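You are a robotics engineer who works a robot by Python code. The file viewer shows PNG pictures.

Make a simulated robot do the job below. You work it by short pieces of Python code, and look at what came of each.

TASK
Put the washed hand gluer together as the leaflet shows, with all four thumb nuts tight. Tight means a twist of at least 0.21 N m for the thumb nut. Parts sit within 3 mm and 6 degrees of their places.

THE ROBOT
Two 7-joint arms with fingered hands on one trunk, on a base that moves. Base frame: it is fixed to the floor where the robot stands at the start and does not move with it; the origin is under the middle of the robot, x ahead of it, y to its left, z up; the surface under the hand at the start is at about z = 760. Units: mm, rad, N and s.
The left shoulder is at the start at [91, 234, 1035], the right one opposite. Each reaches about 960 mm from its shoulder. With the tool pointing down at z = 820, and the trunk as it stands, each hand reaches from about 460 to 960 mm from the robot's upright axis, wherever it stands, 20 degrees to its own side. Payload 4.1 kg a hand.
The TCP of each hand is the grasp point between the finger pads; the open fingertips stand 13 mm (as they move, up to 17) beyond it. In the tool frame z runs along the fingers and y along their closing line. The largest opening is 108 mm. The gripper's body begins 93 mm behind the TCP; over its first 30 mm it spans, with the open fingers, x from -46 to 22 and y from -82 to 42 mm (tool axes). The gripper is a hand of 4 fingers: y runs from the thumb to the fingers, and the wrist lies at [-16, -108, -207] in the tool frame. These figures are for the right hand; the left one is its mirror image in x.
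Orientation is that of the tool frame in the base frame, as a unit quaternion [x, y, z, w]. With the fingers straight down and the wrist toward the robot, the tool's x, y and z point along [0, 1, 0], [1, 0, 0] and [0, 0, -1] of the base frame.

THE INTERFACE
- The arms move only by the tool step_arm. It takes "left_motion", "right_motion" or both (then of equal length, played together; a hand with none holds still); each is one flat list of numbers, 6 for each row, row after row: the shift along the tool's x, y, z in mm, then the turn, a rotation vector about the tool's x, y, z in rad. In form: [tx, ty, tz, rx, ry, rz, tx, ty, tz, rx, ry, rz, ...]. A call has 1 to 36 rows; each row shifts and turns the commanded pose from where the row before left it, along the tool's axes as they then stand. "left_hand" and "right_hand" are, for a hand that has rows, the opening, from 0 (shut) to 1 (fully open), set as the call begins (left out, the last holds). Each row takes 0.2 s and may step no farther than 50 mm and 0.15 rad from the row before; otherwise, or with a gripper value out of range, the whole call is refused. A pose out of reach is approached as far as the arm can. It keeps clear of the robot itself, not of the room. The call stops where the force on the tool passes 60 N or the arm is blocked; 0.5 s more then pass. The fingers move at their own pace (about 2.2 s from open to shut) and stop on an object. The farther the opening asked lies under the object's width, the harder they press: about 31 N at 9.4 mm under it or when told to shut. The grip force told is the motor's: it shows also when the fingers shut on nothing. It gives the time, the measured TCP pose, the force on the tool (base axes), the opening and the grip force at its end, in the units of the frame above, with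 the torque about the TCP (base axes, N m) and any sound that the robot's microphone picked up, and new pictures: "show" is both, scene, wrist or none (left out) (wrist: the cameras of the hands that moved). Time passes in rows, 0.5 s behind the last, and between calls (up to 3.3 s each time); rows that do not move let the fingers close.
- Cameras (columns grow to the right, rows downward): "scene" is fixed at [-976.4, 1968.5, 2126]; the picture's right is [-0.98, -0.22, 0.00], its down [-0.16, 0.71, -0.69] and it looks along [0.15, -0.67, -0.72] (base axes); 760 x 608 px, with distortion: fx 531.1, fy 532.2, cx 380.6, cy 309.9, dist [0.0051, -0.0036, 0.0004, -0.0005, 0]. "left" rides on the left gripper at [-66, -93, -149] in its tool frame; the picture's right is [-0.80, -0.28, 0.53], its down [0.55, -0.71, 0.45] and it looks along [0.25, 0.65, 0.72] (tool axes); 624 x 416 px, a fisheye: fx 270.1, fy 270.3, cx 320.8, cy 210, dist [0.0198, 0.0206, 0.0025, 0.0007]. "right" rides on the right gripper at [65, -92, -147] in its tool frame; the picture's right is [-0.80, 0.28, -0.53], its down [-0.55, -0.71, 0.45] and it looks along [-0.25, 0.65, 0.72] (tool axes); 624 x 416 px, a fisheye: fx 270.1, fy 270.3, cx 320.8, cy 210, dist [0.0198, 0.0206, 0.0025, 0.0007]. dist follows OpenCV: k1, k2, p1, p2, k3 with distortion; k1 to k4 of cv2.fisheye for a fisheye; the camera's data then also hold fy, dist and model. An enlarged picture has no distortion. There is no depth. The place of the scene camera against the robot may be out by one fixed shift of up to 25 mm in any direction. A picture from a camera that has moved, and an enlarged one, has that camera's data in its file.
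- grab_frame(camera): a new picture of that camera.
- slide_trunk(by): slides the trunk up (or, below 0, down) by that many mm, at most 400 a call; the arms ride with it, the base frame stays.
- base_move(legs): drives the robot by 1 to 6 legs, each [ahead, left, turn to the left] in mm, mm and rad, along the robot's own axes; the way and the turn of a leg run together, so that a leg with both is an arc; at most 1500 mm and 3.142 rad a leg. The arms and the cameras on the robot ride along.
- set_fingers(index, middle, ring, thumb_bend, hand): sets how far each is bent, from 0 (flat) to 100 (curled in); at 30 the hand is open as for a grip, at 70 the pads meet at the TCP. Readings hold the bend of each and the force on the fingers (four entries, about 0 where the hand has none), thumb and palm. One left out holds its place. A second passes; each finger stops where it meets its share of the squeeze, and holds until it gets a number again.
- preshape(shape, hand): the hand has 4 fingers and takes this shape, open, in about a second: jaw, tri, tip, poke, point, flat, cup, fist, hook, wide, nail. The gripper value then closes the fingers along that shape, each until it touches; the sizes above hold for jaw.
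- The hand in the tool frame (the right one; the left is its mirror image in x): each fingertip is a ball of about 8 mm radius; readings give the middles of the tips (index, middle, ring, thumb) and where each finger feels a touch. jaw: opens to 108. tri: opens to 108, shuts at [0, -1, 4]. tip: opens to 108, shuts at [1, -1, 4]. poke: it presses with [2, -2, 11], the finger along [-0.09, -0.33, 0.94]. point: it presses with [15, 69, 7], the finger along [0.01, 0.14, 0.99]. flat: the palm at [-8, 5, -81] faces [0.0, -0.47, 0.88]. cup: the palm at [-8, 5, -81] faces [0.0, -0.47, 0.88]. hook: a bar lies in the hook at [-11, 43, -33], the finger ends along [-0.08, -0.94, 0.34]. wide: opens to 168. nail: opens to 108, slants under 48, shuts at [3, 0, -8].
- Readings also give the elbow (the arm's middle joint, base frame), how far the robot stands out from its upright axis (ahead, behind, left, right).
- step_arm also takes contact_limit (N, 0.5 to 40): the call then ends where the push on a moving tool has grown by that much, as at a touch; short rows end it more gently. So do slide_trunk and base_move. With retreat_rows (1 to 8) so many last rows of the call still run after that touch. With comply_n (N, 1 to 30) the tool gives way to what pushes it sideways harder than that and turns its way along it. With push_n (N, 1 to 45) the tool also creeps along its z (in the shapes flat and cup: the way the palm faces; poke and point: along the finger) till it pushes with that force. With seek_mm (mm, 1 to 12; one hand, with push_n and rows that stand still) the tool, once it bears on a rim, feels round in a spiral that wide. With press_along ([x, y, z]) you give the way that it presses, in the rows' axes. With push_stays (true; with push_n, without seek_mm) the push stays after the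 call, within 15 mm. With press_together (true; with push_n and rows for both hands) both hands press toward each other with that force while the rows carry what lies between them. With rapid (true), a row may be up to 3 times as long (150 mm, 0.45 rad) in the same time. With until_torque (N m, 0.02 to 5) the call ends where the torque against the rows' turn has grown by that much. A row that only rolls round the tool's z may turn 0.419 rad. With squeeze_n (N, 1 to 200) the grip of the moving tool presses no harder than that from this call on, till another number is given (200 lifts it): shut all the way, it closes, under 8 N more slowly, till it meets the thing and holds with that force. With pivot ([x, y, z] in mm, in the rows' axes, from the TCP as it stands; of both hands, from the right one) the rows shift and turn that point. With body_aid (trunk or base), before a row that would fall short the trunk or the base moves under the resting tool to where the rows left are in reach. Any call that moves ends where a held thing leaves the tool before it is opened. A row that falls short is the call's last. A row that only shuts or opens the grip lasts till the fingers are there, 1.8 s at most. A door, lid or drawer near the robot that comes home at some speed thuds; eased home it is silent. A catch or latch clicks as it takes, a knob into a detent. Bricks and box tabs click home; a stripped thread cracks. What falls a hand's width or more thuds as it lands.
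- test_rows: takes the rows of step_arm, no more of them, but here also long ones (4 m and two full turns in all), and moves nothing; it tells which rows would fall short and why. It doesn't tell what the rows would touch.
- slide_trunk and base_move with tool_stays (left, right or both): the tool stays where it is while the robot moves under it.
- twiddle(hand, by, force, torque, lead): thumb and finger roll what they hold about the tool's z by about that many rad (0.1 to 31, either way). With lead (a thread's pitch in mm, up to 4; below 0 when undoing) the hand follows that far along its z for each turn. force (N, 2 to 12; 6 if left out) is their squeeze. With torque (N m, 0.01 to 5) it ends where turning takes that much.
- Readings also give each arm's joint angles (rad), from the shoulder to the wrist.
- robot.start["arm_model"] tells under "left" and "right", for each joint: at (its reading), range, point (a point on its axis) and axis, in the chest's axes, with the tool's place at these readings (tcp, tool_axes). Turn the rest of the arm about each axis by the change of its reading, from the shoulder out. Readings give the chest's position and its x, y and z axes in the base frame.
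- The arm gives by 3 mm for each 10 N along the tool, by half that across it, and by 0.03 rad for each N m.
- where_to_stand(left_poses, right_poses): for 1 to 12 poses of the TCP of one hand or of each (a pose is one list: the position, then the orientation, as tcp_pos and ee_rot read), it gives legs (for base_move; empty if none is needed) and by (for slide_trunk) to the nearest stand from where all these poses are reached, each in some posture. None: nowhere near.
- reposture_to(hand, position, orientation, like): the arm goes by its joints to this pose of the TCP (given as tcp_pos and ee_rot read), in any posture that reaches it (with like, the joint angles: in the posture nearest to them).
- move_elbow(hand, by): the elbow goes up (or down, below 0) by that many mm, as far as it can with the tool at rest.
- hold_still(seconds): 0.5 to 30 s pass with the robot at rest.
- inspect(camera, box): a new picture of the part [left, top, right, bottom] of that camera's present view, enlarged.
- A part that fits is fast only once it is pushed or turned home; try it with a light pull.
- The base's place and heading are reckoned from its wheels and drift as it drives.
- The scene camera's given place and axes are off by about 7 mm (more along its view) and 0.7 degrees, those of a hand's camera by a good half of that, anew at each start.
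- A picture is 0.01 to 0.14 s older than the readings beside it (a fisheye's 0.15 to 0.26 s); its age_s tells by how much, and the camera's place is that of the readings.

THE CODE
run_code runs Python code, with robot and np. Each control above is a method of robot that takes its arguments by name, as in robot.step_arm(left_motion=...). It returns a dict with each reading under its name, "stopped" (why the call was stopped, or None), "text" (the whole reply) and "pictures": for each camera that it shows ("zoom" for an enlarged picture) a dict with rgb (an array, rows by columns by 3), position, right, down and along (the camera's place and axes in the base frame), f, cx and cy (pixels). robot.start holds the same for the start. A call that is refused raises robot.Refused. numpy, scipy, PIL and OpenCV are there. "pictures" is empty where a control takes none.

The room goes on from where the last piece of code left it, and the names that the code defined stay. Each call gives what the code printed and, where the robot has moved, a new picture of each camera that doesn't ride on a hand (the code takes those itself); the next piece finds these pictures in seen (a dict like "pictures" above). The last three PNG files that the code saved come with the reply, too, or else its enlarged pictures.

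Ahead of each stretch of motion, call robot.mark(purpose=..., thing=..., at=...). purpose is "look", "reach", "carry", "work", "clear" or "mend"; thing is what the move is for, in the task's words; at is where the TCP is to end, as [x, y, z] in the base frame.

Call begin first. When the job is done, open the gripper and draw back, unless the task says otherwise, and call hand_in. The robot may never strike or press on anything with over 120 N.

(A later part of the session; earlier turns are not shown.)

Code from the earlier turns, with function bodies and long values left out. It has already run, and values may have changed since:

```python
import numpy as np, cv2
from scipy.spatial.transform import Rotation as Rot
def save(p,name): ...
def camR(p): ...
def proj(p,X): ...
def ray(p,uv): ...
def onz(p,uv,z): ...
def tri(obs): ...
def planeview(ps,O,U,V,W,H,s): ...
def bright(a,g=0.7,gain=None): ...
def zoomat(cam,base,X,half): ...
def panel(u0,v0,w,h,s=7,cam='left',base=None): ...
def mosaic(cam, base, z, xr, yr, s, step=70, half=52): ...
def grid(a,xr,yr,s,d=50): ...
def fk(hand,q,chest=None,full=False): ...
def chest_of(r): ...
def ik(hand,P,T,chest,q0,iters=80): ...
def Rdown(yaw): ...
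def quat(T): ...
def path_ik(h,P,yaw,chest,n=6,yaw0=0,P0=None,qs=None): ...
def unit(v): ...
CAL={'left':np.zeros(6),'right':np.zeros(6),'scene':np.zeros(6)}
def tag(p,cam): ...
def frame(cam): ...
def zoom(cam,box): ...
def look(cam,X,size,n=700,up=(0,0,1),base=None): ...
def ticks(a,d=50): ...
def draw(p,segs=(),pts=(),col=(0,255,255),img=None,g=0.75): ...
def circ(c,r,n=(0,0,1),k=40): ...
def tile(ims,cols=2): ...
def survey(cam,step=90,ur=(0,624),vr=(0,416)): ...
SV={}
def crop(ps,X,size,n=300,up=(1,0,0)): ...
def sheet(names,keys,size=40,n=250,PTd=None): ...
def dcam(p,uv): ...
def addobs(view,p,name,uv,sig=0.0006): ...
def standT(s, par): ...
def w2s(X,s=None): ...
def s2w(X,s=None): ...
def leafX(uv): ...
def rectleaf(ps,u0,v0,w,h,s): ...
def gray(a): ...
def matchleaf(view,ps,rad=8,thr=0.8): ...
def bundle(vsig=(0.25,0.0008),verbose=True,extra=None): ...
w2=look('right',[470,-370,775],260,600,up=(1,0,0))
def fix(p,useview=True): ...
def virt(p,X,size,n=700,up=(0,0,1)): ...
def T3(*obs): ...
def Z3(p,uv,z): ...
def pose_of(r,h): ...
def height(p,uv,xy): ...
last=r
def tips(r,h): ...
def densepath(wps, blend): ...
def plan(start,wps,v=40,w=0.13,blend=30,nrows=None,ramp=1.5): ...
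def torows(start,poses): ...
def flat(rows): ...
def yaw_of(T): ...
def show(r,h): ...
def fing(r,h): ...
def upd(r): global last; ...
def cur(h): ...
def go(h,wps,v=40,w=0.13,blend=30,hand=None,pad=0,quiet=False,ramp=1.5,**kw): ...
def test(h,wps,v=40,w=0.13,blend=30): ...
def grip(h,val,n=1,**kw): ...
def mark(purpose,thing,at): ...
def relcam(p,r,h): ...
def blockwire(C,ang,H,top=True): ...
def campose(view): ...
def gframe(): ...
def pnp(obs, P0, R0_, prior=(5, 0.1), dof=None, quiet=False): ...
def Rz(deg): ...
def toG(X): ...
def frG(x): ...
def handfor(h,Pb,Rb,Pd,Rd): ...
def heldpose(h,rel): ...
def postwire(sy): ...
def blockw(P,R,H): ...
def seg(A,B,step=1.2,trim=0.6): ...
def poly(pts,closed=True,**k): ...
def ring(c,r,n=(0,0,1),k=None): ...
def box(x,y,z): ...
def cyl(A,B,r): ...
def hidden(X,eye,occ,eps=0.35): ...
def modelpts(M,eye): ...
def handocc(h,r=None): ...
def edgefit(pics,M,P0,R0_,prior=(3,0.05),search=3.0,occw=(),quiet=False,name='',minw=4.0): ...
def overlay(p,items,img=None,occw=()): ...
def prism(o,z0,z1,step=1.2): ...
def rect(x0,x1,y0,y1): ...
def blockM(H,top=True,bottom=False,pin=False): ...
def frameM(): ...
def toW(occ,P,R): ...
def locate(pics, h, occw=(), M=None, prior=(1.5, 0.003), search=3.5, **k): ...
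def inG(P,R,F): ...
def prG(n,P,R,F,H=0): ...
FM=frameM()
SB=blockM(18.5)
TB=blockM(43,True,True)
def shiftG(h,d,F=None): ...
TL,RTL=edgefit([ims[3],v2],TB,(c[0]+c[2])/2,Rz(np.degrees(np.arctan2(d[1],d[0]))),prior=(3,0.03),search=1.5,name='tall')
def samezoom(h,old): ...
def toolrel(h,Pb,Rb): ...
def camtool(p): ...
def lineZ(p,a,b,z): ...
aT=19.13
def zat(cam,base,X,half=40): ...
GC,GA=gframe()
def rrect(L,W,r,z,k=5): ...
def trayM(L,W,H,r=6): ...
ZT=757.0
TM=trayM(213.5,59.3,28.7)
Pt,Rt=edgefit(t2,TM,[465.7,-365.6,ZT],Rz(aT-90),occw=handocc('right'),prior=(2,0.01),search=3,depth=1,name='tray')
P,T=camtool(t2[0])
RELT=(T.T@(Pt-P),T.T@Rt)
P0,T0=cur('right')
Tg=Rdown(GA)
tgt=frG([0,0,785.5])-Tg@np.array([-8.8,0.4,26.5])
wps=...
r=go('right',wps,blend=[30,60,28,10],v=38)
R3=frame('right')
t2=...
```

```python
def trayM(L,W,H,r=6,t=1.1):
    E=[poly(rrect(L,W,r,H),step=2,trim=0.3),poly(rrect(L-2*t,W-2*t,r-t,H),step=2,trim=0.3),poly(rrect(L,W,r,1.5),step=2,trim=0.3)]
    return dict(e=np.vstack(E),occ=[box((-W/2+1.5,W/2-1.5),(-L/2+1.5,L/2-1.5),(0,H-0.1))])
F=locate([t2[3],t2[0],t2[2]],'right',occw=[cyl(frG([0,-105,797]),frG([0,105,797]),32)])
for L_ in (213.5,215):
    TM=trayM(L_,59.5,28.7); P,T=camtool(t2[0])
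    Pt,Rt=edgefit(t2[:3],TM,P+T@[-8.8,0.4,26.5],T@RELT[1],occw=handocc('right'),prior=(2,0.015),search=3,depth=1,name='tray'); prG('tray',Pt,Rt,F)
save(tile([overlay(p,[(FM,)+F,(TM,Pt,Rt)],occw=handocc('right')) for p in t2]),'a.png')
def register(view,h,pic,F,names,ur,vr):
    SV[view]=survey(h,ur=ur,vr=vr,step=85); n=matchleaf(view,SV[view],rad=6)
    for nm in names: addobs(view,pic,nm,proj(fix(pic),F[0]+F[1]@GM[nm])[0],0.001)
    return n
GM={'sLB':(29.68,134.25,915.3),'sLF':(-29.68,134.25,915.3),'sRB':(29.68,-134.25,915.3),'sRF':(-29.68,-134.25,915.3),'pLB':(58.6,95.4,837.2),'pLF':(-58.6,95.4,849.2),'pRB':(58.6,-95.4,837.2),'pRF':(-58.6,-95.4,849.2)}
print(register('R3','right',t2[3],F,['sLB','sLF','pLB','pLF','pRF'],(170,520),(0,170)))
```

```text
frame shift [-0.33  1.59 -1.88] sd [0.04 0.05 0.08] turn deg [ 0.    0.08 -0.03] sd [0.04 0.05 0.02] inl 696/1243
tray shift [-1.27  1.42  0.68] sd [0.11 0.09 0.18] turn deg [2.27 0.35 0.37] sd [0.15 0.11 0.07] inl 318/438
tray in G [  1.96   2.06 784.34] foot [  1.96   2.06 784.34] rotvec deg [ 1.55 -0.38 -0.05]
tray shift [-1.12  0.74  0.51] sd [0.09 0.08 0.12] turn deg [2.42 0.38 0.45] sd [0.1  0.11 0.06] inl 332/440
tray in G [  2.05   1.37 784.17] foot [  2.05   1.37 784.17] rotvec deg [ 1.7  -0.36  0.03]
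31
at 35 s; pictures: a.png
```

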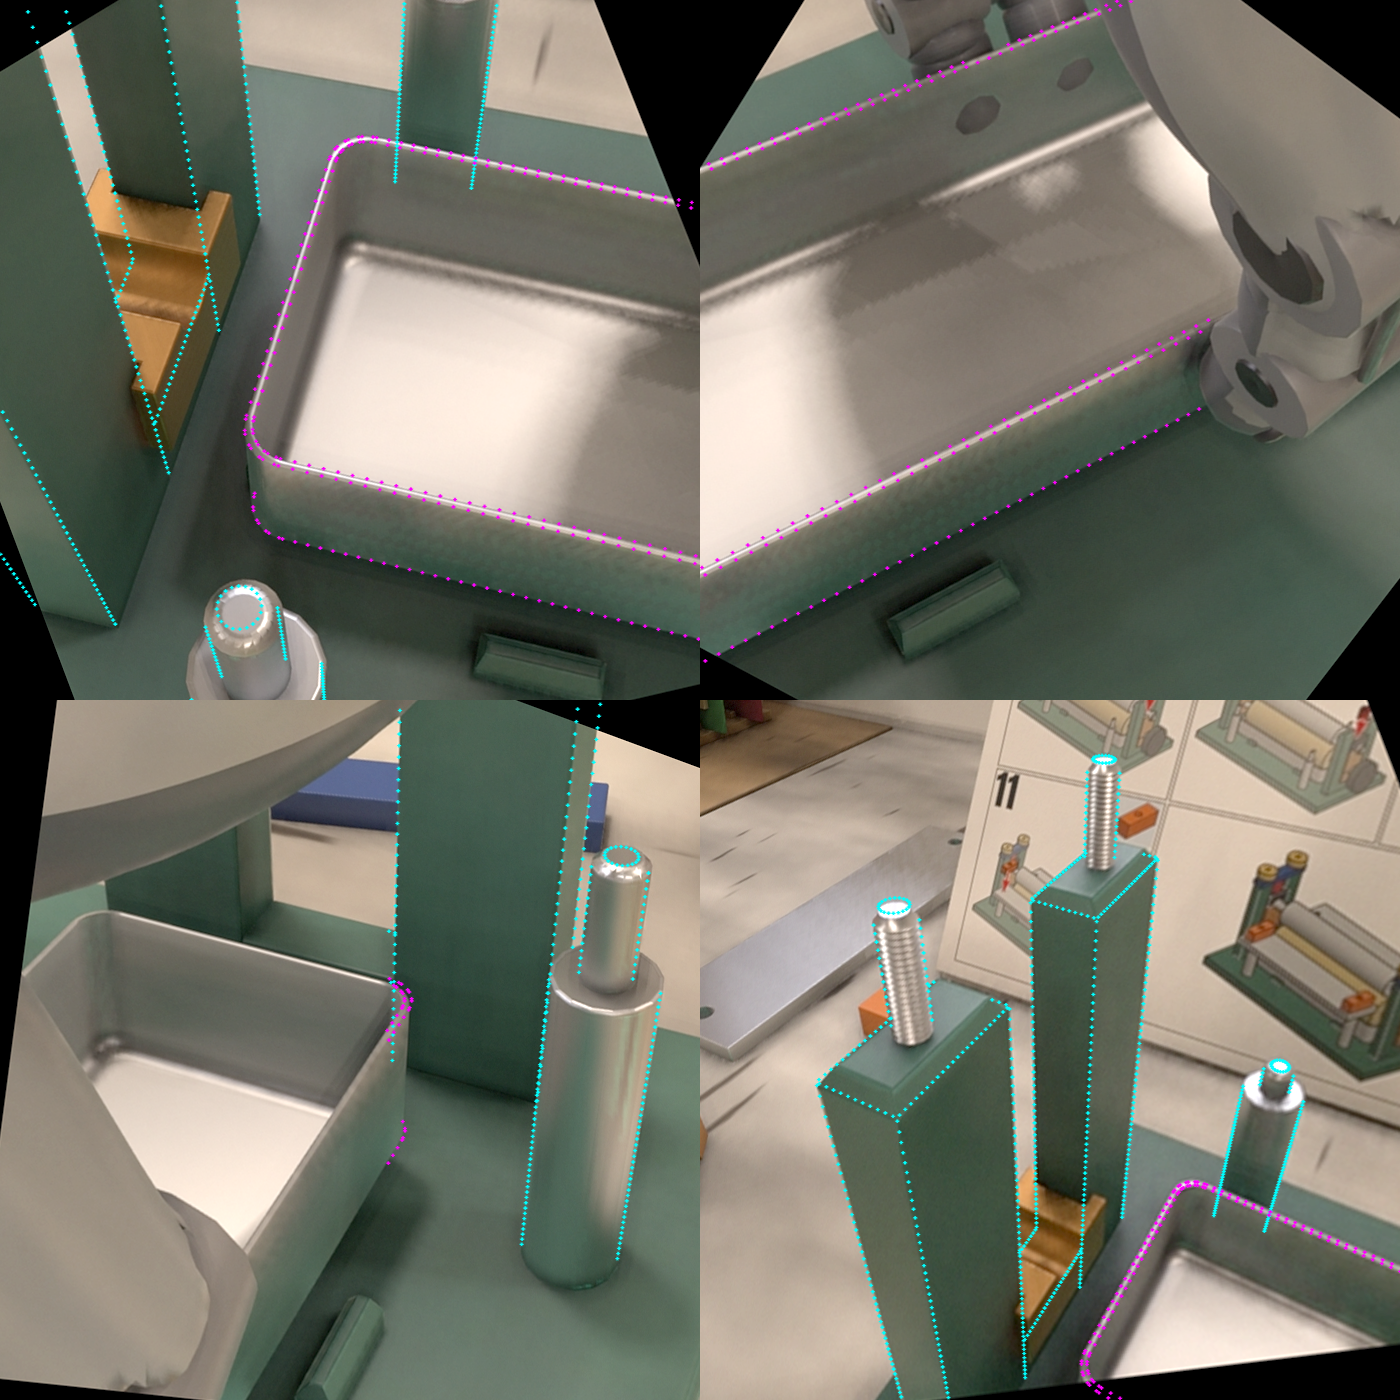

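```python
def goalpose(h,pic,Pb,Rb,F,g,Rg=None):
    Rg=np.eye(3) if Rg is None else Rg
    Pd=F[0]+F[1]@np.array(g,float); Rd=F[1]@Rg; Pc,Tc=camtool(pic); D=Rd@Rb.T
    Pn,Tn=Pd+D@(Pc-Pb),D@Tc
    P,T=cur(h); return P+T@(Tc.T@(Pn-Pc)),T@(Tc.T@Tn)
Pt=Pt+F[1]@[0,0.3,0]
wps=[goalpose('right',t2[0],Pt,Rt,F,[0,0,780]),goalpose('right',t2[0],Pt,Rt,F,[0,0,768.5])]
r=go('right',wps,v=4,blend=2,contact_limit=4); fing(r,'right')
t2=[look('right',frG([0,100,790]),110,700),look('right',frG([-10,30,780]),110,700),look('right',frG([-20,-95,790]),110,700),look('right',frG([0,130,870]),130,700)]
F=locate([t2[3],t2[0],t2[2]],'right',occw=[cyl(frG([0,-105,787]),frG([0,105,787]),32)])
TM=trayM(214,59.5,28.7)
Pt,Rt=edgefit(t2[:3],TM,F[0]+F[1]@[0,0,771.5],F[1],occw=handocc('right'),prior=(2,0.015),search=3,depth=1,name='tray'); prG('tray',Pt,Rt,F)
save(tile([overlay(p,[(FM,)+F,(TM,Pt,Rt)],occw=handocc('right')) for p in t2]),'a.png')
```

```text
t 36.4 right P [417.8 -28.9 797.2] yaw 5.68 z-axis [0.003, -0.032, -0.999] w 53.8 grip 15.6 F [0.1, 0.4, -2.0] M [0.0, 0.02, 0.02] | stopped: stopped in row 6 (right hand): the force on the tool changed by as much as was asked; the commanded pose now lies on the row's line, as far along as the tool got
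   > right joints allow a turn about the tool's z of: [5.061, -1.047]
   > stopped in row 6 (right hand): the force on the tool changed by as much as was asked; the commanded pose now lies on the row's line, as far along as the tool got
   rows 6 err [-1.34 -0.91  5.52] [ 0.6 -6.1 -0.6]
   tips [[9.1, 34.8, 4.3], [-9.9, 35.5, 5.0], [-27.0, 35.9, 0.8], [-3.3, -36.6, 3.1]] ff [8.0, 4.7, 2.1, 0.1, 14.8, 0.0] bend [50.0, 50.0, 50.0, 50.0] q [1.695, 0.656, -1.496, 1.976, -2.084, 1.45, -1.389]
frame shift [-1.47  1.28 -0.17] sd [0.05 0.05 0.07] turn deg [ 0.09  0.12 -0.06] sd [0.03 0.05 0.03] inl 673/1157
tray shift [-0.41 -0.96  1.9 ] sd [0.09 0.07 0.11] turn deg [-0.12 -0.34  0.06] sd [0.09 0.11 0.05] inl 358/461
tray in G [ -0.52  -0.91 773.4 ] foot [ -0.52  -0.91 773.4 ] rotvec deg [-0.16 -0.33  0.06]
at 36 s; pictures: scene, a.png
```

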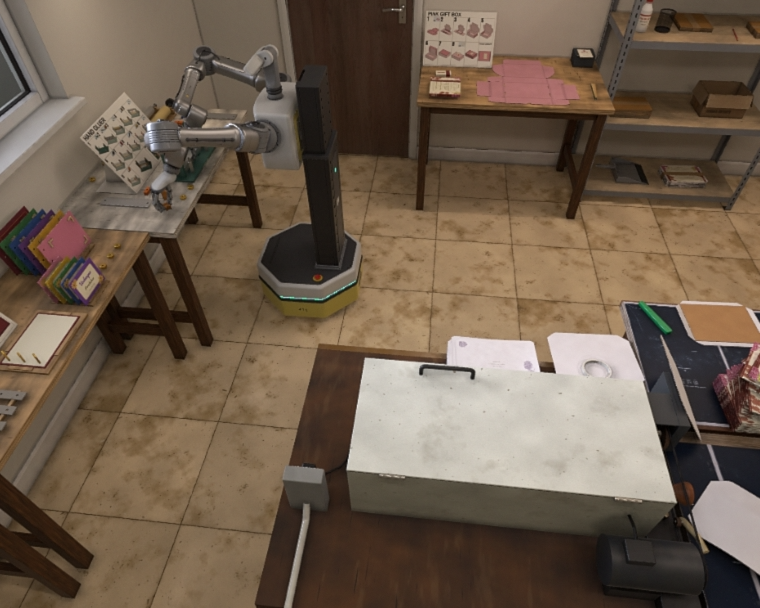

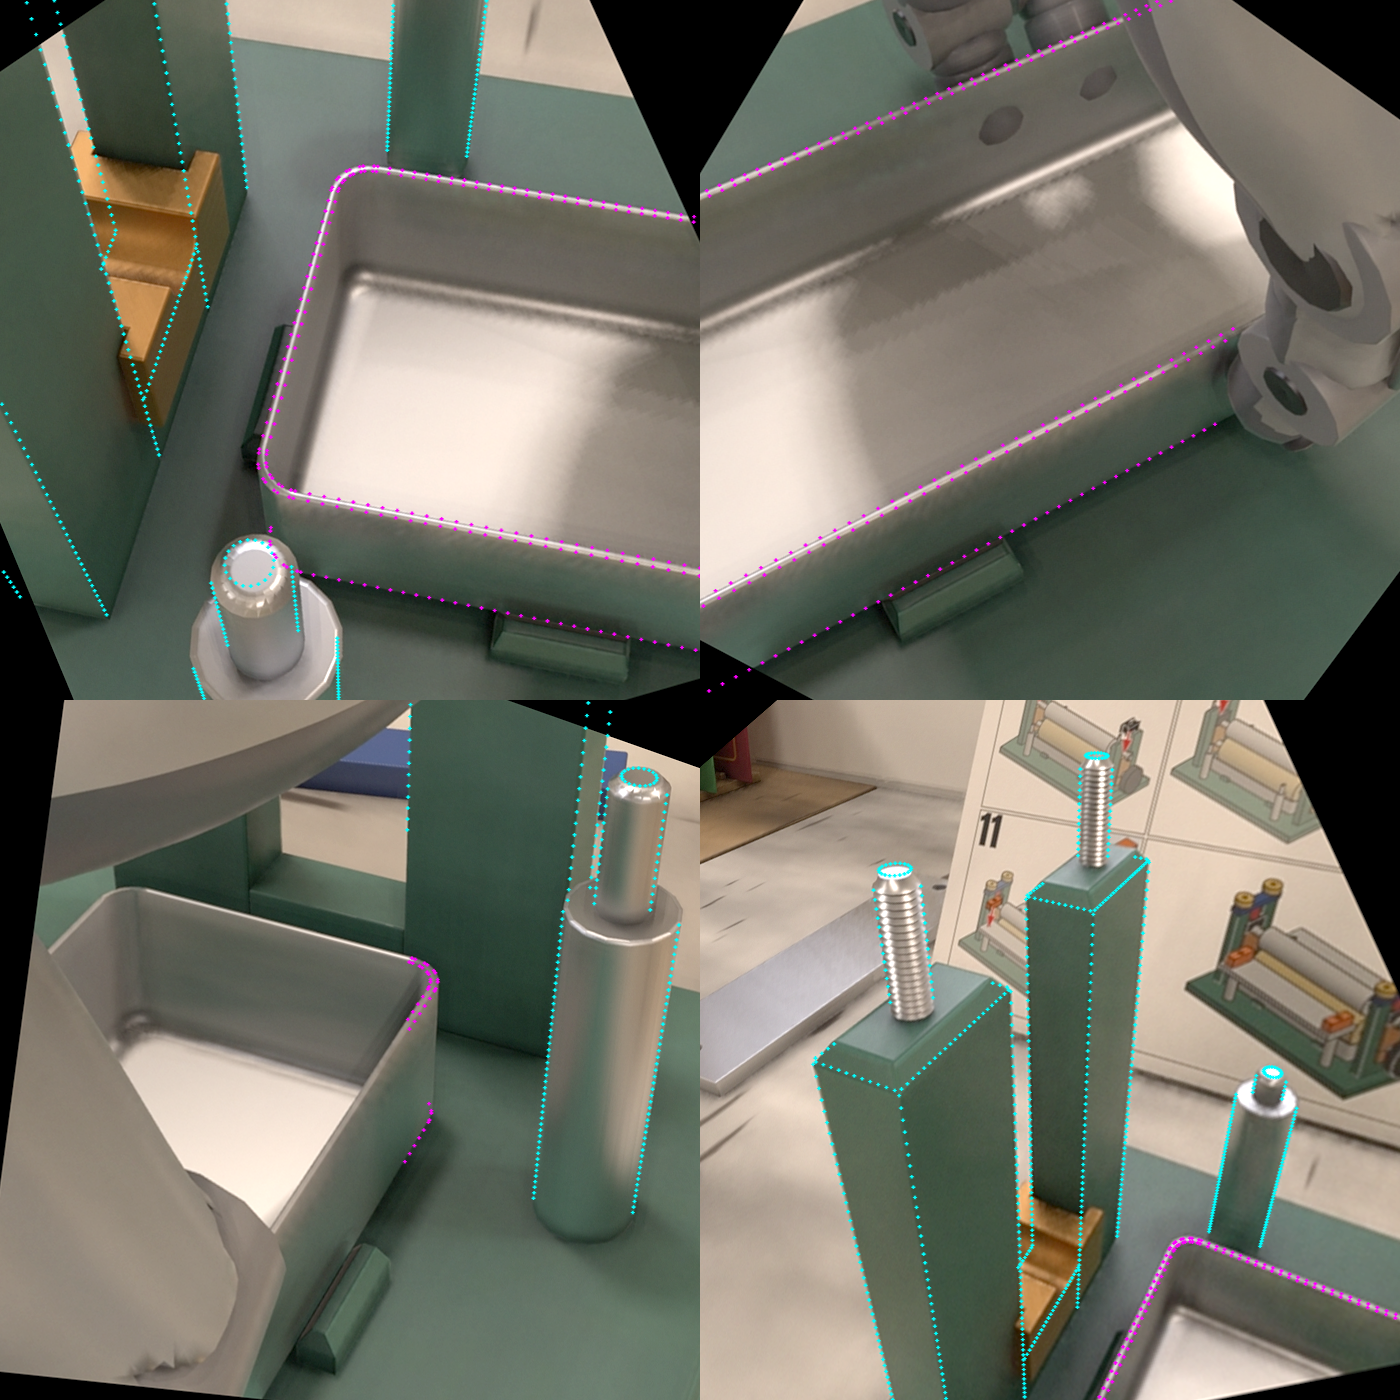

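```python
mark('clear','tray',cur('right')[0])
r=grip('right',0.75)
bundle(vsig=(1.0,0.002),verbose=False); GC,GA=gframe(); print(GC,GA,CAL)
vy=[crop(SV[k],X,130,600) for X in ([710,-215,795],[785,-205,795]) for k in ('R0','R1')]
save(tile([ticks(bright(p)) for p in vy]),'a.png')
s=zoom('scene',[135,92,195,140]); save(bright(s),'b.png')
```

```text
t 37.7 right P [417.8 -29.1 797.2] yaw 5.68 z-axis [0.003, -0.032, -0.999] w 80.9 grip 0.0 F [0.6, 0.5, 0.6] M [-0.01, 0.0, -0.02] | stopped: None
   > right joints allow a turn about the tool's z of: [5.061, -1.047]
   tips [[8.4, 46.5, 3.8], [-9.1, 48.5, 5.2], [-26.9, 49.0, 1.6], [-4.4, -48.6, 3.2]] ff [0.0, 0.1, 0.0, 0.0, 0.0, 0.0] bend [40.0, 40.0, 40.0, 40.0] q [1.695, 0.656, -1.496, 1.976, -2.086, 1.45, -1.388]
[419.67 -37.2  915.16] 6.128312124785666 {'left': array([ 2.57, -0.2 ,  6.73,  0.  ,  0.  , -0.  ]), 'right': array([ 2.33,  1.05, -8.33,  0.01,  0.  ,  0.01]), 'scene': array([0., 0., 0., 0., 0., 0.])}
at 38 s; pictures: scene, a.png, b.png
```

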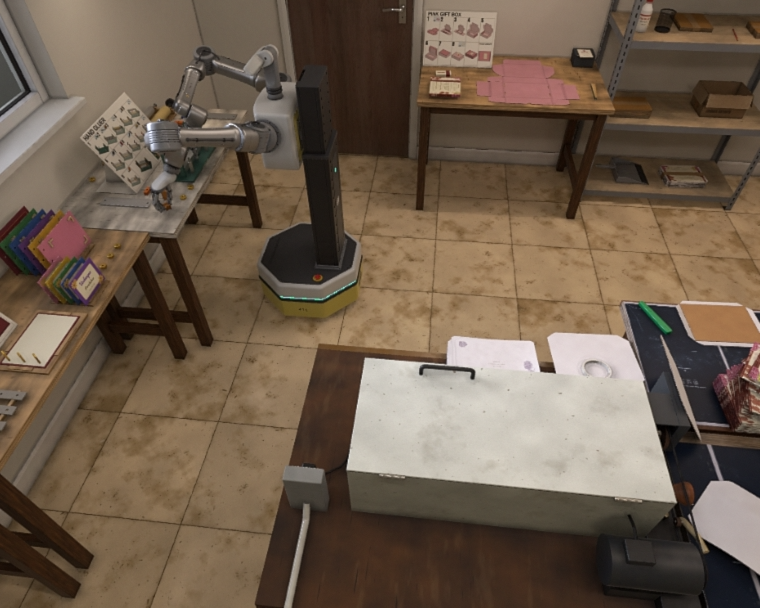

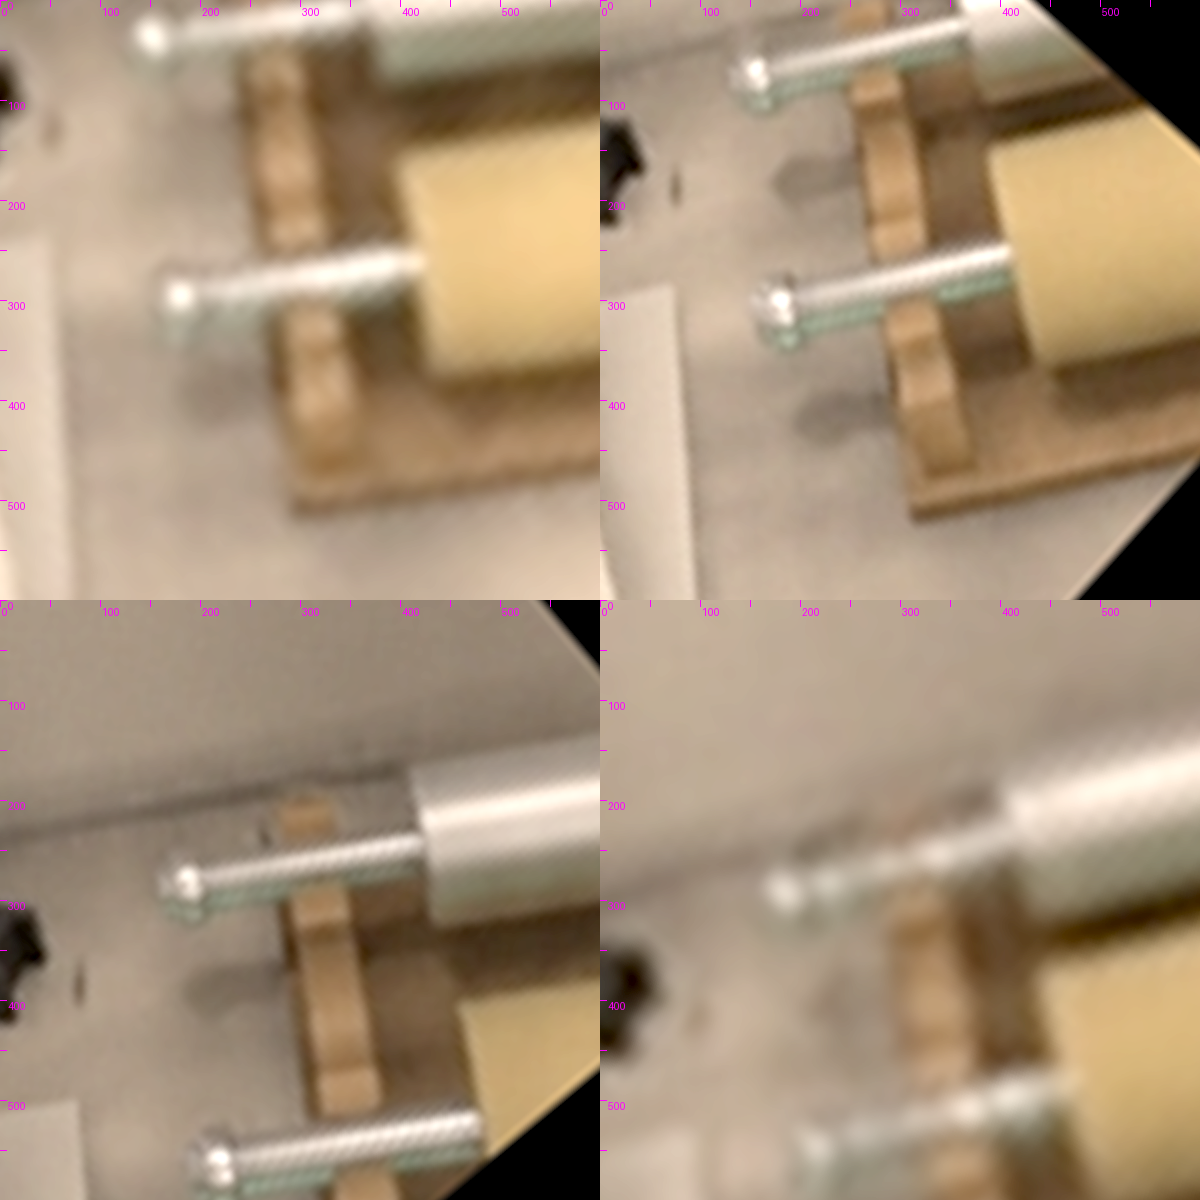

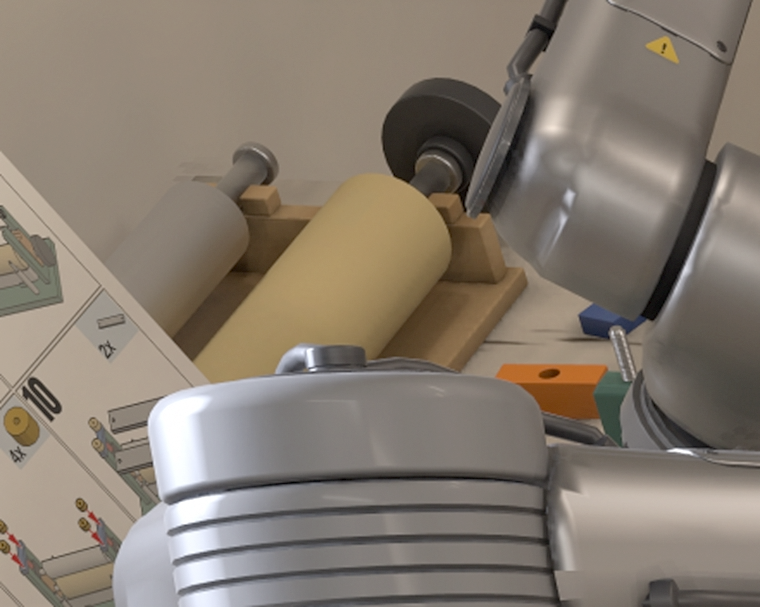

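```python
print(T3((vy[0],(181,303)),(vy[1],(183,313))),T3((vy[2],(188,290)),(vy[3],(187,292))))
def go2(wl,wr,kl={},kr={},dl=0,dr=0,hl=None,hr=None,dry=False,**kw):
    rl=plan(cur('left'),wl,**kl); rr=plan(cur('right'),wr,**kr)
    n=max(len(rl)+dl,len(rr)+dr); z=lambda k: np.zeros((k,6))
    rl=np.vstack([z(dl),rl,z(n-dl-len(rl))]); rr=np.vstack([z(dr),rr,z(n-dr-len(rr))])
    if dry: print(n,robot.test_rows(left_motion=flat(rl),right_motion=flat(rr))['text']); return
    for i in range(0,n,36):
        a=dict(left_motion=flat(rl[i:i+36]),right_motion=flat(rr[i:i+36]))
        if i==0 and hl is not None: a['left_hand']=float(hl)
        if i==0 and hr is not None: a['right_hand']=float(hr)
        r=upd(robot.step_arm(**a,**kw))
        if r['stopped']: break
    for h,w in (('left',wl),('right',wr)):
        show(r,h); P,T=cur(h); print('   rows',n,'err',np.round(P-w[-1][0],2),np.round(Rot.from_matrix(T@w[-1][1].T).as_rotvec()*1e3,1))
    return r
P0,T0=cur('right')
wr=[(P0+[0,0,175],Rdown(GA)),(np.array([560,-260,975]),Rdown(GA)),(np.array([722,-338,885]),Rdown(GA))]
P1,T1=cur('left'); tgtL=frG([0,-134.25-3.5,931])
wl=[(P1+[0,0,70],Rdown(60)),(np.array([380,220,965]),Rdown(80)),(tgtL+[0,25,34],Rdown(GA+90)),(tgtL,Rdown(GA+90))]
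go2(wl,wr,kl=dict(blend=[30,50,22]),kr=dict(blend=[35,60]),dl=3,dry=True)
```

```text
(array([ 710.62, -189.09,  796.02]), 0.0021756575979766327) (array([ 777.8 , -183.23,  808.6 ]), 0.4391313470305567)
20 every row is in reach
left fingertips at the last pose, as now bent (base frame): [[443.0, -156.0, 923.0], [423.0, -158.0, 922.0], [402.0, -142.0, 930.0], [436.0, -190.0, 925.0]]
right fingertips at the last pose, as now bent (base frame): [[768.0, -323.0, 879.0], [771.0, -341.0, 878.0], [774.0, -359.0, 882.0], [676.0, -347.0, 881.0]]
at 38 s; pictures: scene
```

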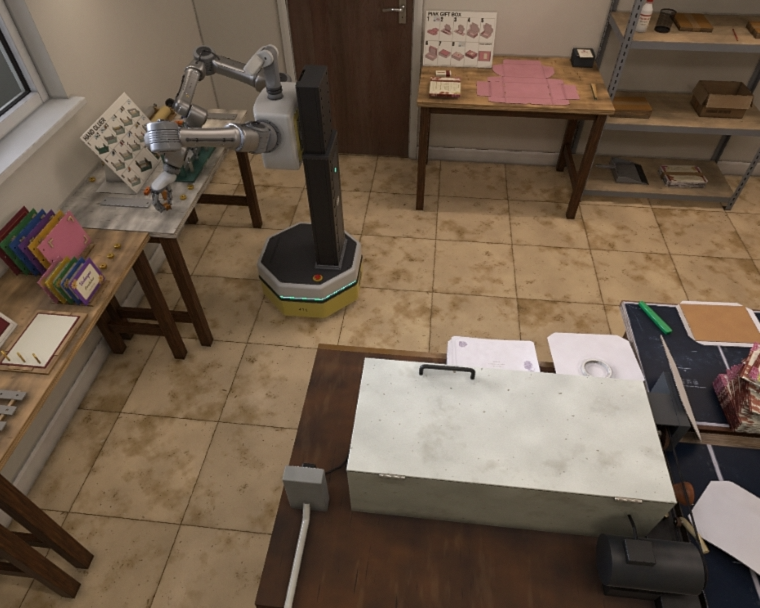

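```python
mark('carry','second lower bearing block',frG([0,-137,840]))
r=go2(wl,wr,kl=dict(blend=[30,50,22]),kr=dict(blend=[35,60]),dl=3); fing(r,'left')
def measure_block(h,M,H,rel0,show_=True,sz=60):
    P,T=cur(h); vb=look(h,P+T@(np.array(rel0)+[(-6 if h=='left' else 6),0,H/2+3]),sz+H-18,900); vw=look(h,P+T@[(-15 if h=='left' else 15),-10,65],140,900)
    P,T=camtool(vb)
    Pb,Rb=edgefit(vb,M,P+T@np.array(rel0),Rz(GA),occw=handocc(h),name='block',prior=(2,0.04),search=3,depth=1)
    F=locate([vw,vb],h,occw=[cyl(Pb-Rb[:,0]*18-[0,0,z],Pb+Rb[:,0]*18-[0,0,z],13) for z in np.arange(8,H,12)])
    prG('block',Pb,Rb,F,H); print('in tool',np.round(T.T@(Pb-P),2))
    save(tile([overlay(p,[(FM,)+F,(M,Pb,Rb)],occw=handocc(h)) for p in (vb,vw)]),'a.png')
    return vb,Pb,Rb,F
vb,Pb,Rb,F=measure_block('left',SB,18.5,[0,3.5,3.5])
R4=frame('right'); save(bright(R4),'b.png')
```

```text
t 39.6 left P [350.9 299.9 866.9] yaw 63.18 z-axis [0.007, -0.006, -1.0] w 0.1 grip 0.1 F [0.2, 1.3, -0.7] M [-0.09, -0.03, 0.0] | stopped: stopped in row 8 (left hand): the held thing left the tool; the commanded pose is now the measured one
   > left joints allow a turn about the tool's z of: [1.396, -4.712]
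   > right joints allow a turn about the tool's z of: [5.411, -1.047]
   > stopped in row 8 (left hand): the held thing left the tool; the commanded pose is now the measured one
   rows 20 err [-83.47 474.06 -64.1 ] [  -3.6   -8.3 -575.1]
t 39.6 right P [436.5 -55.8 973. ] yaw 6.16 z-axis [0.0, -0.006, -1.0] w 81.4 grip 0.0 F [0.5, 0.2, -0.2] M [-0.07, -0.01, 0.02] | stopped: stopped in row 8 (left hand): the held thing left the tool; the commanded pose is now the measured one
   > left joints allow a turn about the tool's z of: [1.396, -4.712]
   > right joints allow a turn about the tool's z of: [5.411, -1.047]
   > stopped in row 8 (left hand): the held thing left the tool; the commanded pose is now the measured one
   rows 20 err [-285.5  282.2   88. ] [-5.6 -0.3  0.6]
   tips [[-7.9, 3.4, 3.9], [9.5, 6.0, 4.5], [27.8, 37.1, 0.5], [-1.1, -8.8, 3.8]] ff [0.0, 0.1, 0.1, 0.0, 0.0, 0.0] bend [70.0, 71.0, 48.0, 72.0] q [2.049, 1.363, -2.009, 2.162, -1.82, 1.487, -1.009]
block shift [0.05 2.79 1.75] sd [0.4  1.14 1.7 ] turn deg [ 0.73  0.21 -0.21] sd [2.25 2.16 1.93] inl 16/63
<string>:70: RuntimeWarning: Mean of empty slice.
numpy/_core/_methods.py:136: RuntimeWarning: invalid value encountered in divide
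  ret = um.true_divide(
Traceback (most recent call last):
  File "code50", line 12, in <module>
    vb,Pb,Rb,F=measure_block('left',SB,18.5,[0,3.5,3.5])
               ~~~~~~~~~~~~~^^^^^^^^^^^^^^^^^^^^^^^^^^^^
  File "code50", line 8, in measure_block
    F=locate([vw,vb],h,occw=[cyl(Pb-Rb[:,0]*18-[0,0,z],Pb+Rb[:,0]*18-[0,0,z],13) for z in np.arange(8,H,12)])
ValueError: cannot convert float NaN to integer
at 40 s; pictures: scene, 391_zoom.png, 393_zoom.png
```

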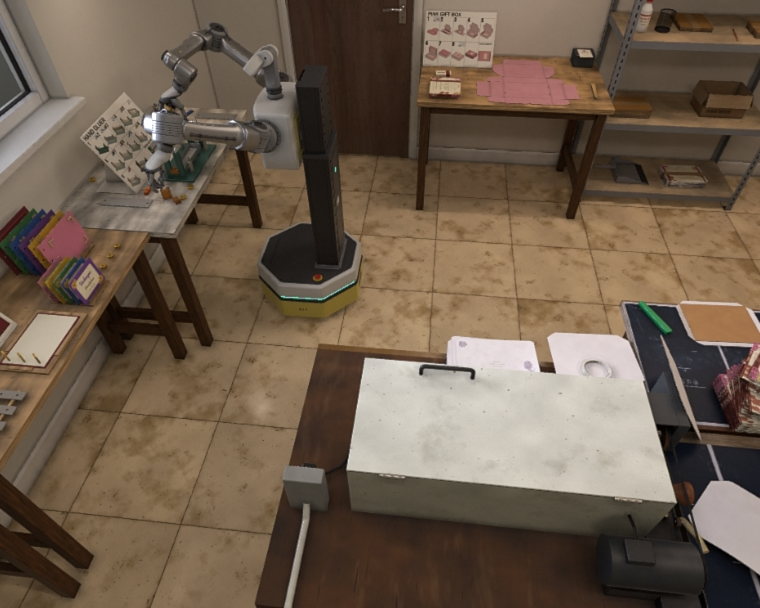

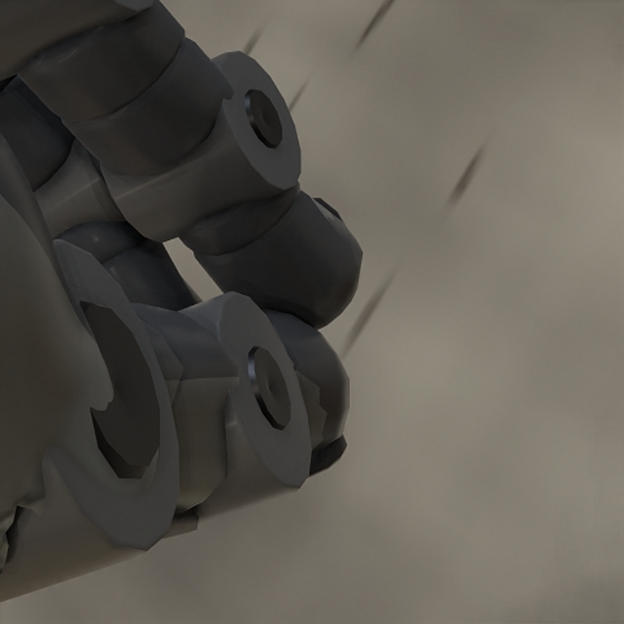

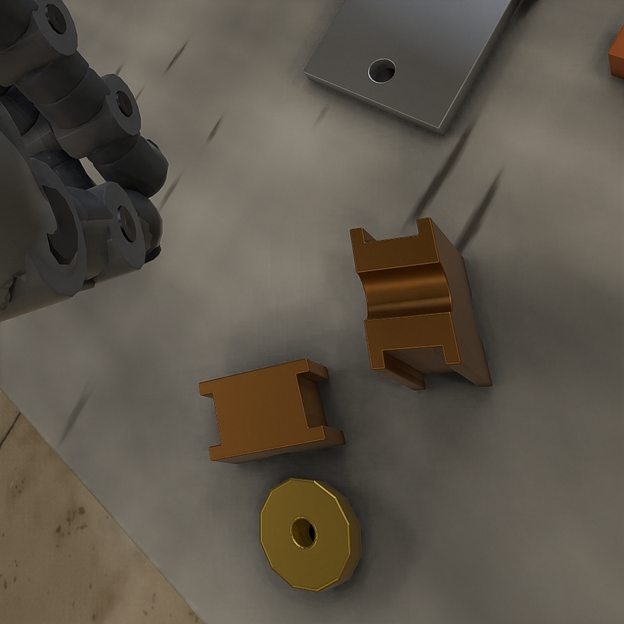

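```python
L6=frame('left'); save(bright(L6),'b.png')
vv=look('left',[340,245,770],150,900,up=(1,0,0)); save(ticks(bright(vv)),'a.png')
fing(last,'left'); fing(last,'right')
```

```text
tips [[-7.9, 3.4, 3.9], [9.5, 6.0, 4.5], [27.8, 37.1, 0.5], [-1.1, -8.8, 3.8]] ff [0.0, 0.1, 0.1, 0.0, 0.0, 0.0] bend [70.0, 71.0, 48.0, 72.0] q [2.049, 1.363, -2.009, 2.162, -1.82, 1.487, -1.009]
   tips [[8.5, 48.6, 4.9], [-9.1, 47.4, 5.2], [-26.9, 49.0, 1.6], [-4.4, -48.6, 3.2]] ff [0.0, 0.1, 0.0, 0.0, 0.1, 0.1] bend [40.0, 40.0, 40.0, 40.0] q [1.866, 0.883, -1.306, 1.906, -1.777, 1.496, -1.691]
at 40 s; pictures: b.png, a.png
```

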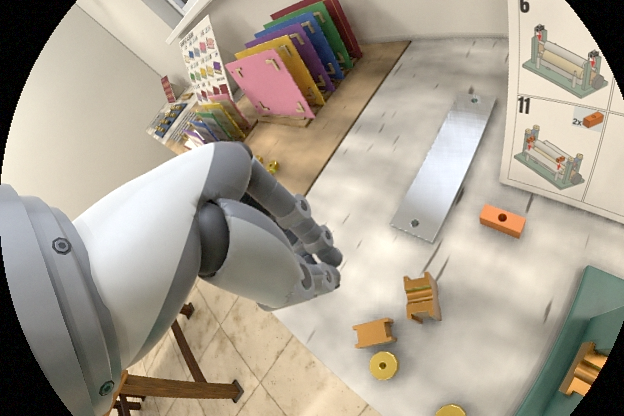

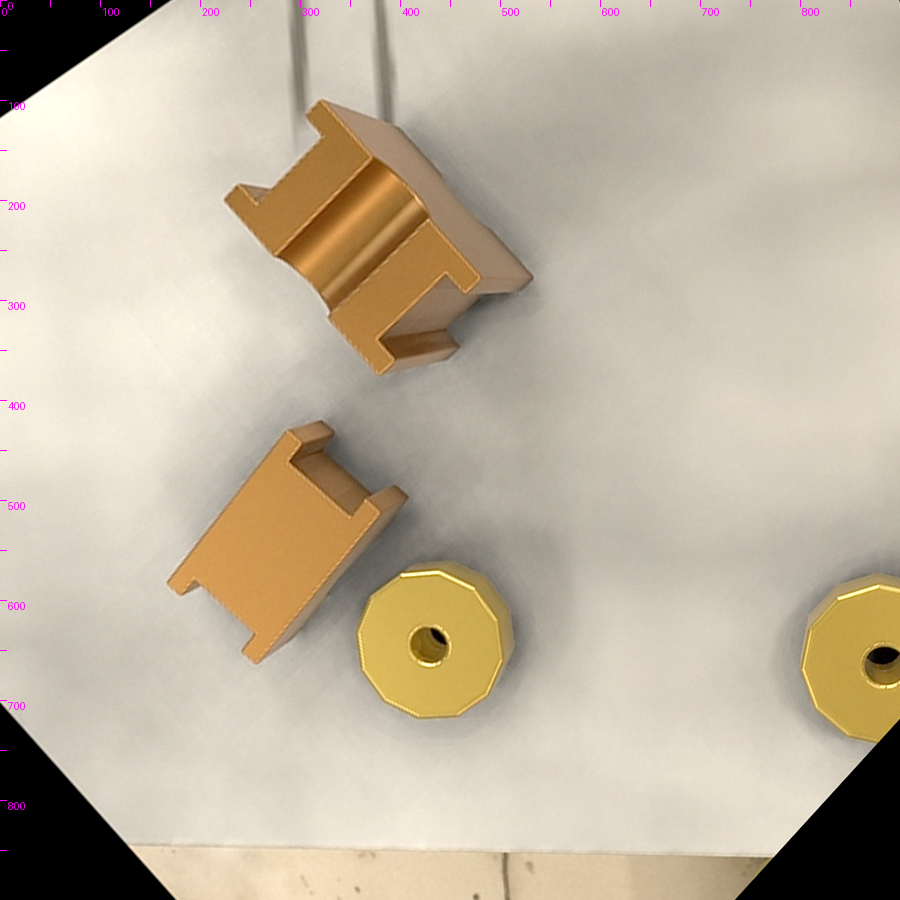

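```python
UB=blockM(18.5,False,True)
c=np.array([Z3(vv,uv,775.5) for uv in [(290,430),(381,509),(257,663),(167,582)]]); d=c[0]-c[3]+c[1]-c[2]
U2,RU2=edgefit(vv,UB,c.mean(0),Rz(np.degrees(np.arctan2(d[1],d[0]))),prior=(1,0.005),search=1); aU=np.degrees(np.arctan2(RU2[1,0],RU2[0,0])); print(U2,aU)
TL2,RTL2=edgefit(vv,TB,TL,RTL,prior=(2,0.03),search=4); print(TL2,np.degrees(np.arctan2(RTL2[1,0],RTL2[0,0])))
print('tall corners in block axes',[np.round(RU2.T@(TL2+RTL2@[a,b,0]-U2),1).tolist() for a in (18.6,-18.6) for b in (11.1,-11.1)])
NB=Z3(vv,(430,646),768); NA=Z3(vv,(884,667),768); print('nuts',NB,NA,RU2.T@(NB-U2))
save(overlay(vv,[(UB,U2,RU2),(TB,TL2,RTL2)]),'a.png')
# finger outline from the earlier open pose (L2: bend 53)
p=fix(SV['L2'][0]); P,T=camtool(SV['L2'][0])
f2=crop(SV['L2'],P+T@[-15,35,-20],90,700,up=(0,0,1)); f3=crop(SV['L2'],P+T@[-10,-35,-15],90,700,up=(0,0,1))
def gridplane(p,x,ys,zs):
    segs=[[P+T@[x,y,z] for z in np.linspace(zs[0],zs[-1],8)] for y in ys]+[[P+T@[x,y,z] for y in np.linspace(ys[0],ys[-1],8)] for z in zs]
    a=draw(p,segs)
    for y in ys:
        for z in zs:
            u,v=proj(fix(p),P+T@[x,y,z])[0]; cv2.putText(a,'%d,%d'%(y,z),(int(u)+2,int(v)-2),0,0.35,(255,255,0),1)
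    return a
save(tile([gridplane(f2,-18,range(20,71,10),range(-60,21,10)),gridplane(f3,-7,range(-70,-19,10),range(-50,21,10))]),'b.png')
```

```text
shift [-1.26  0.76 -0.82] sd [0.1  0.24 0.7 ] turn deg [ 0.   -0.08 -0.14] sd [0.24 0.23 0.17] inl 150/413
[322.15 275.19 774.68] -39.654443790558
 shift [3.22 0.86 0.32] sd [0.16 0.39 1.38] turn deg [ 0.13 -1.03 -1.39] sd [0.48 0.4  0.29] inl 48/412
[385.68 239.01 801.46] 42.99959925704041
tall corners in block axes [[63.4, 32.6, 26.8], [85.4, 29.7, 27.0], [58.6, -4.3, 26.4], [80.7, -7.1, 26.6]]
nuts [305.91 248.95 768.  ] [306.54 174.21 768.  ] [  4.23 -30.57  -6.66]
at 40 s; pictures: a.png, b.png
```

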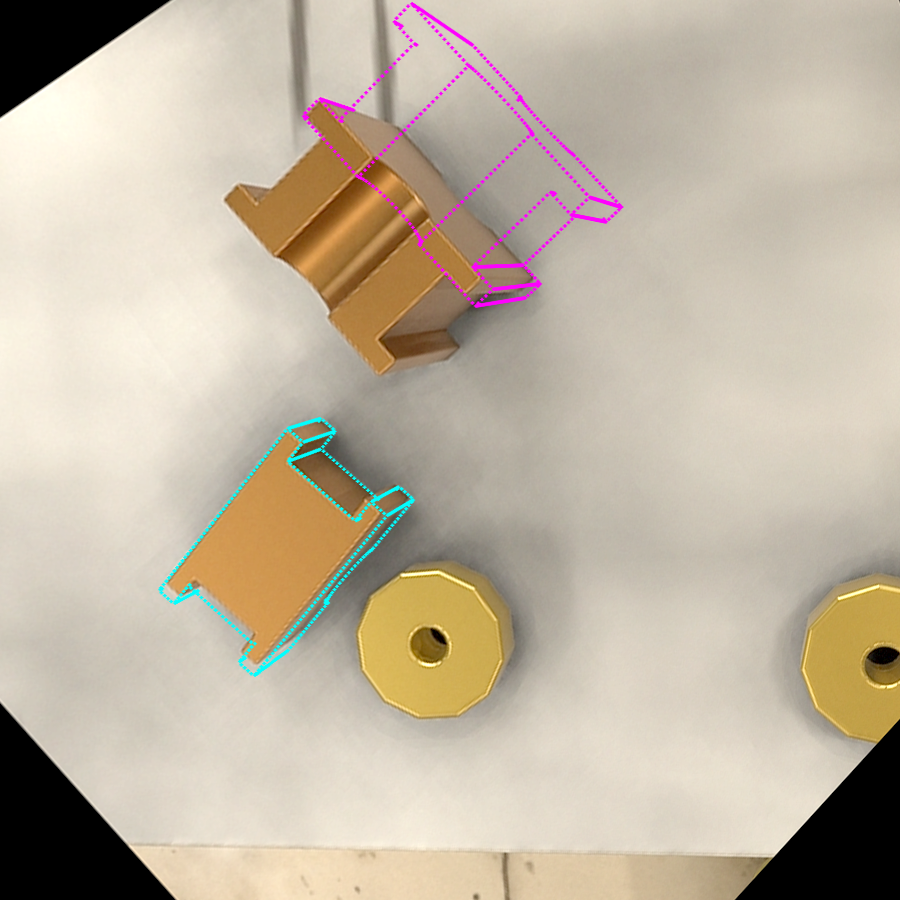

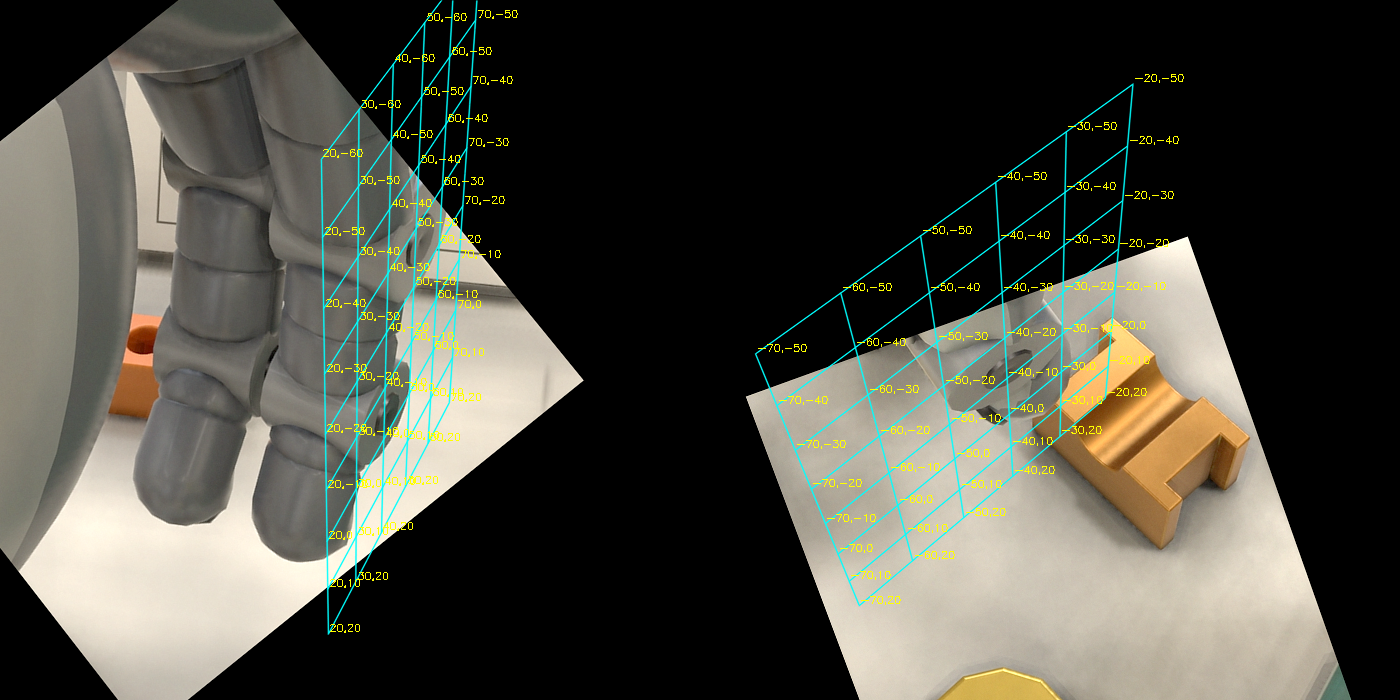

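```python
mark('mend','second lower bearing block',[325,255,778])
r=upd(robot.preshape(shape='tip',hand='left')); show(r,'left'); fing(r,'left'); show(r,'right')
vv=look('left',[345,235,770],150,900,up=(1,0,0))
TL2,RTL2=edgefit(vv,TB,TL,RTL,prior=(2,0.03),search=5); print(TL2,np.degrees(np.arctan2(RTL2[1,0],RTL2[0,0])))
save(ticks(overlay(vv,[(TB,TL2,RTL2)])),'a.png')
L6=frame('left'); save(bright(L6),'b.png')
s=zoom('scene',[125,130,195,210]); save(bright(s),'c.png')
```

```text
t 40.5 left P [351.2 296.  867.8] yaw 63.29 z-axis [0.004, -0.001, -1.0] w 102.1 grip 0.0 F [-0.1, 0.0, 0.1] M [-0.01, 0.03, -0.03] | stopped: None
   tips [[-1.2, 56.5, 5.2], [9.8, -4.0, -49.7], [27.2, -7.9, -55.9], [6.5, -59.5, 2.3]] ff [0.0, 0.0, 0.0, 0.0, 0.0, 0.0] bend [32.0, 93.0, 92.0, 33.0] q [2.049, 1.363, -2.011, 2.162, -1.82, 1.487, -1.009]
t 40.5 right P [437.2 -60.  970.1] yaw 6.16 z-axis [-0.001, 0.001, -1.0] w 81.4 grip 0.1 F [-0.2, 0.1, 0.3] M [-0.02, 0.0, 0.01] | stopped: None
 shift [-2.21  1.05  2.01] sd [0.04 0.11 0.4 ] turn deg [ 0.99 -0.17  0.11] sd [0.16 0.14 0.13] inl 316/467
[380.25 239.21 803.15] 44.49221245732481
at 41 s; pictures: scene, a.png, b.png, c.png
```

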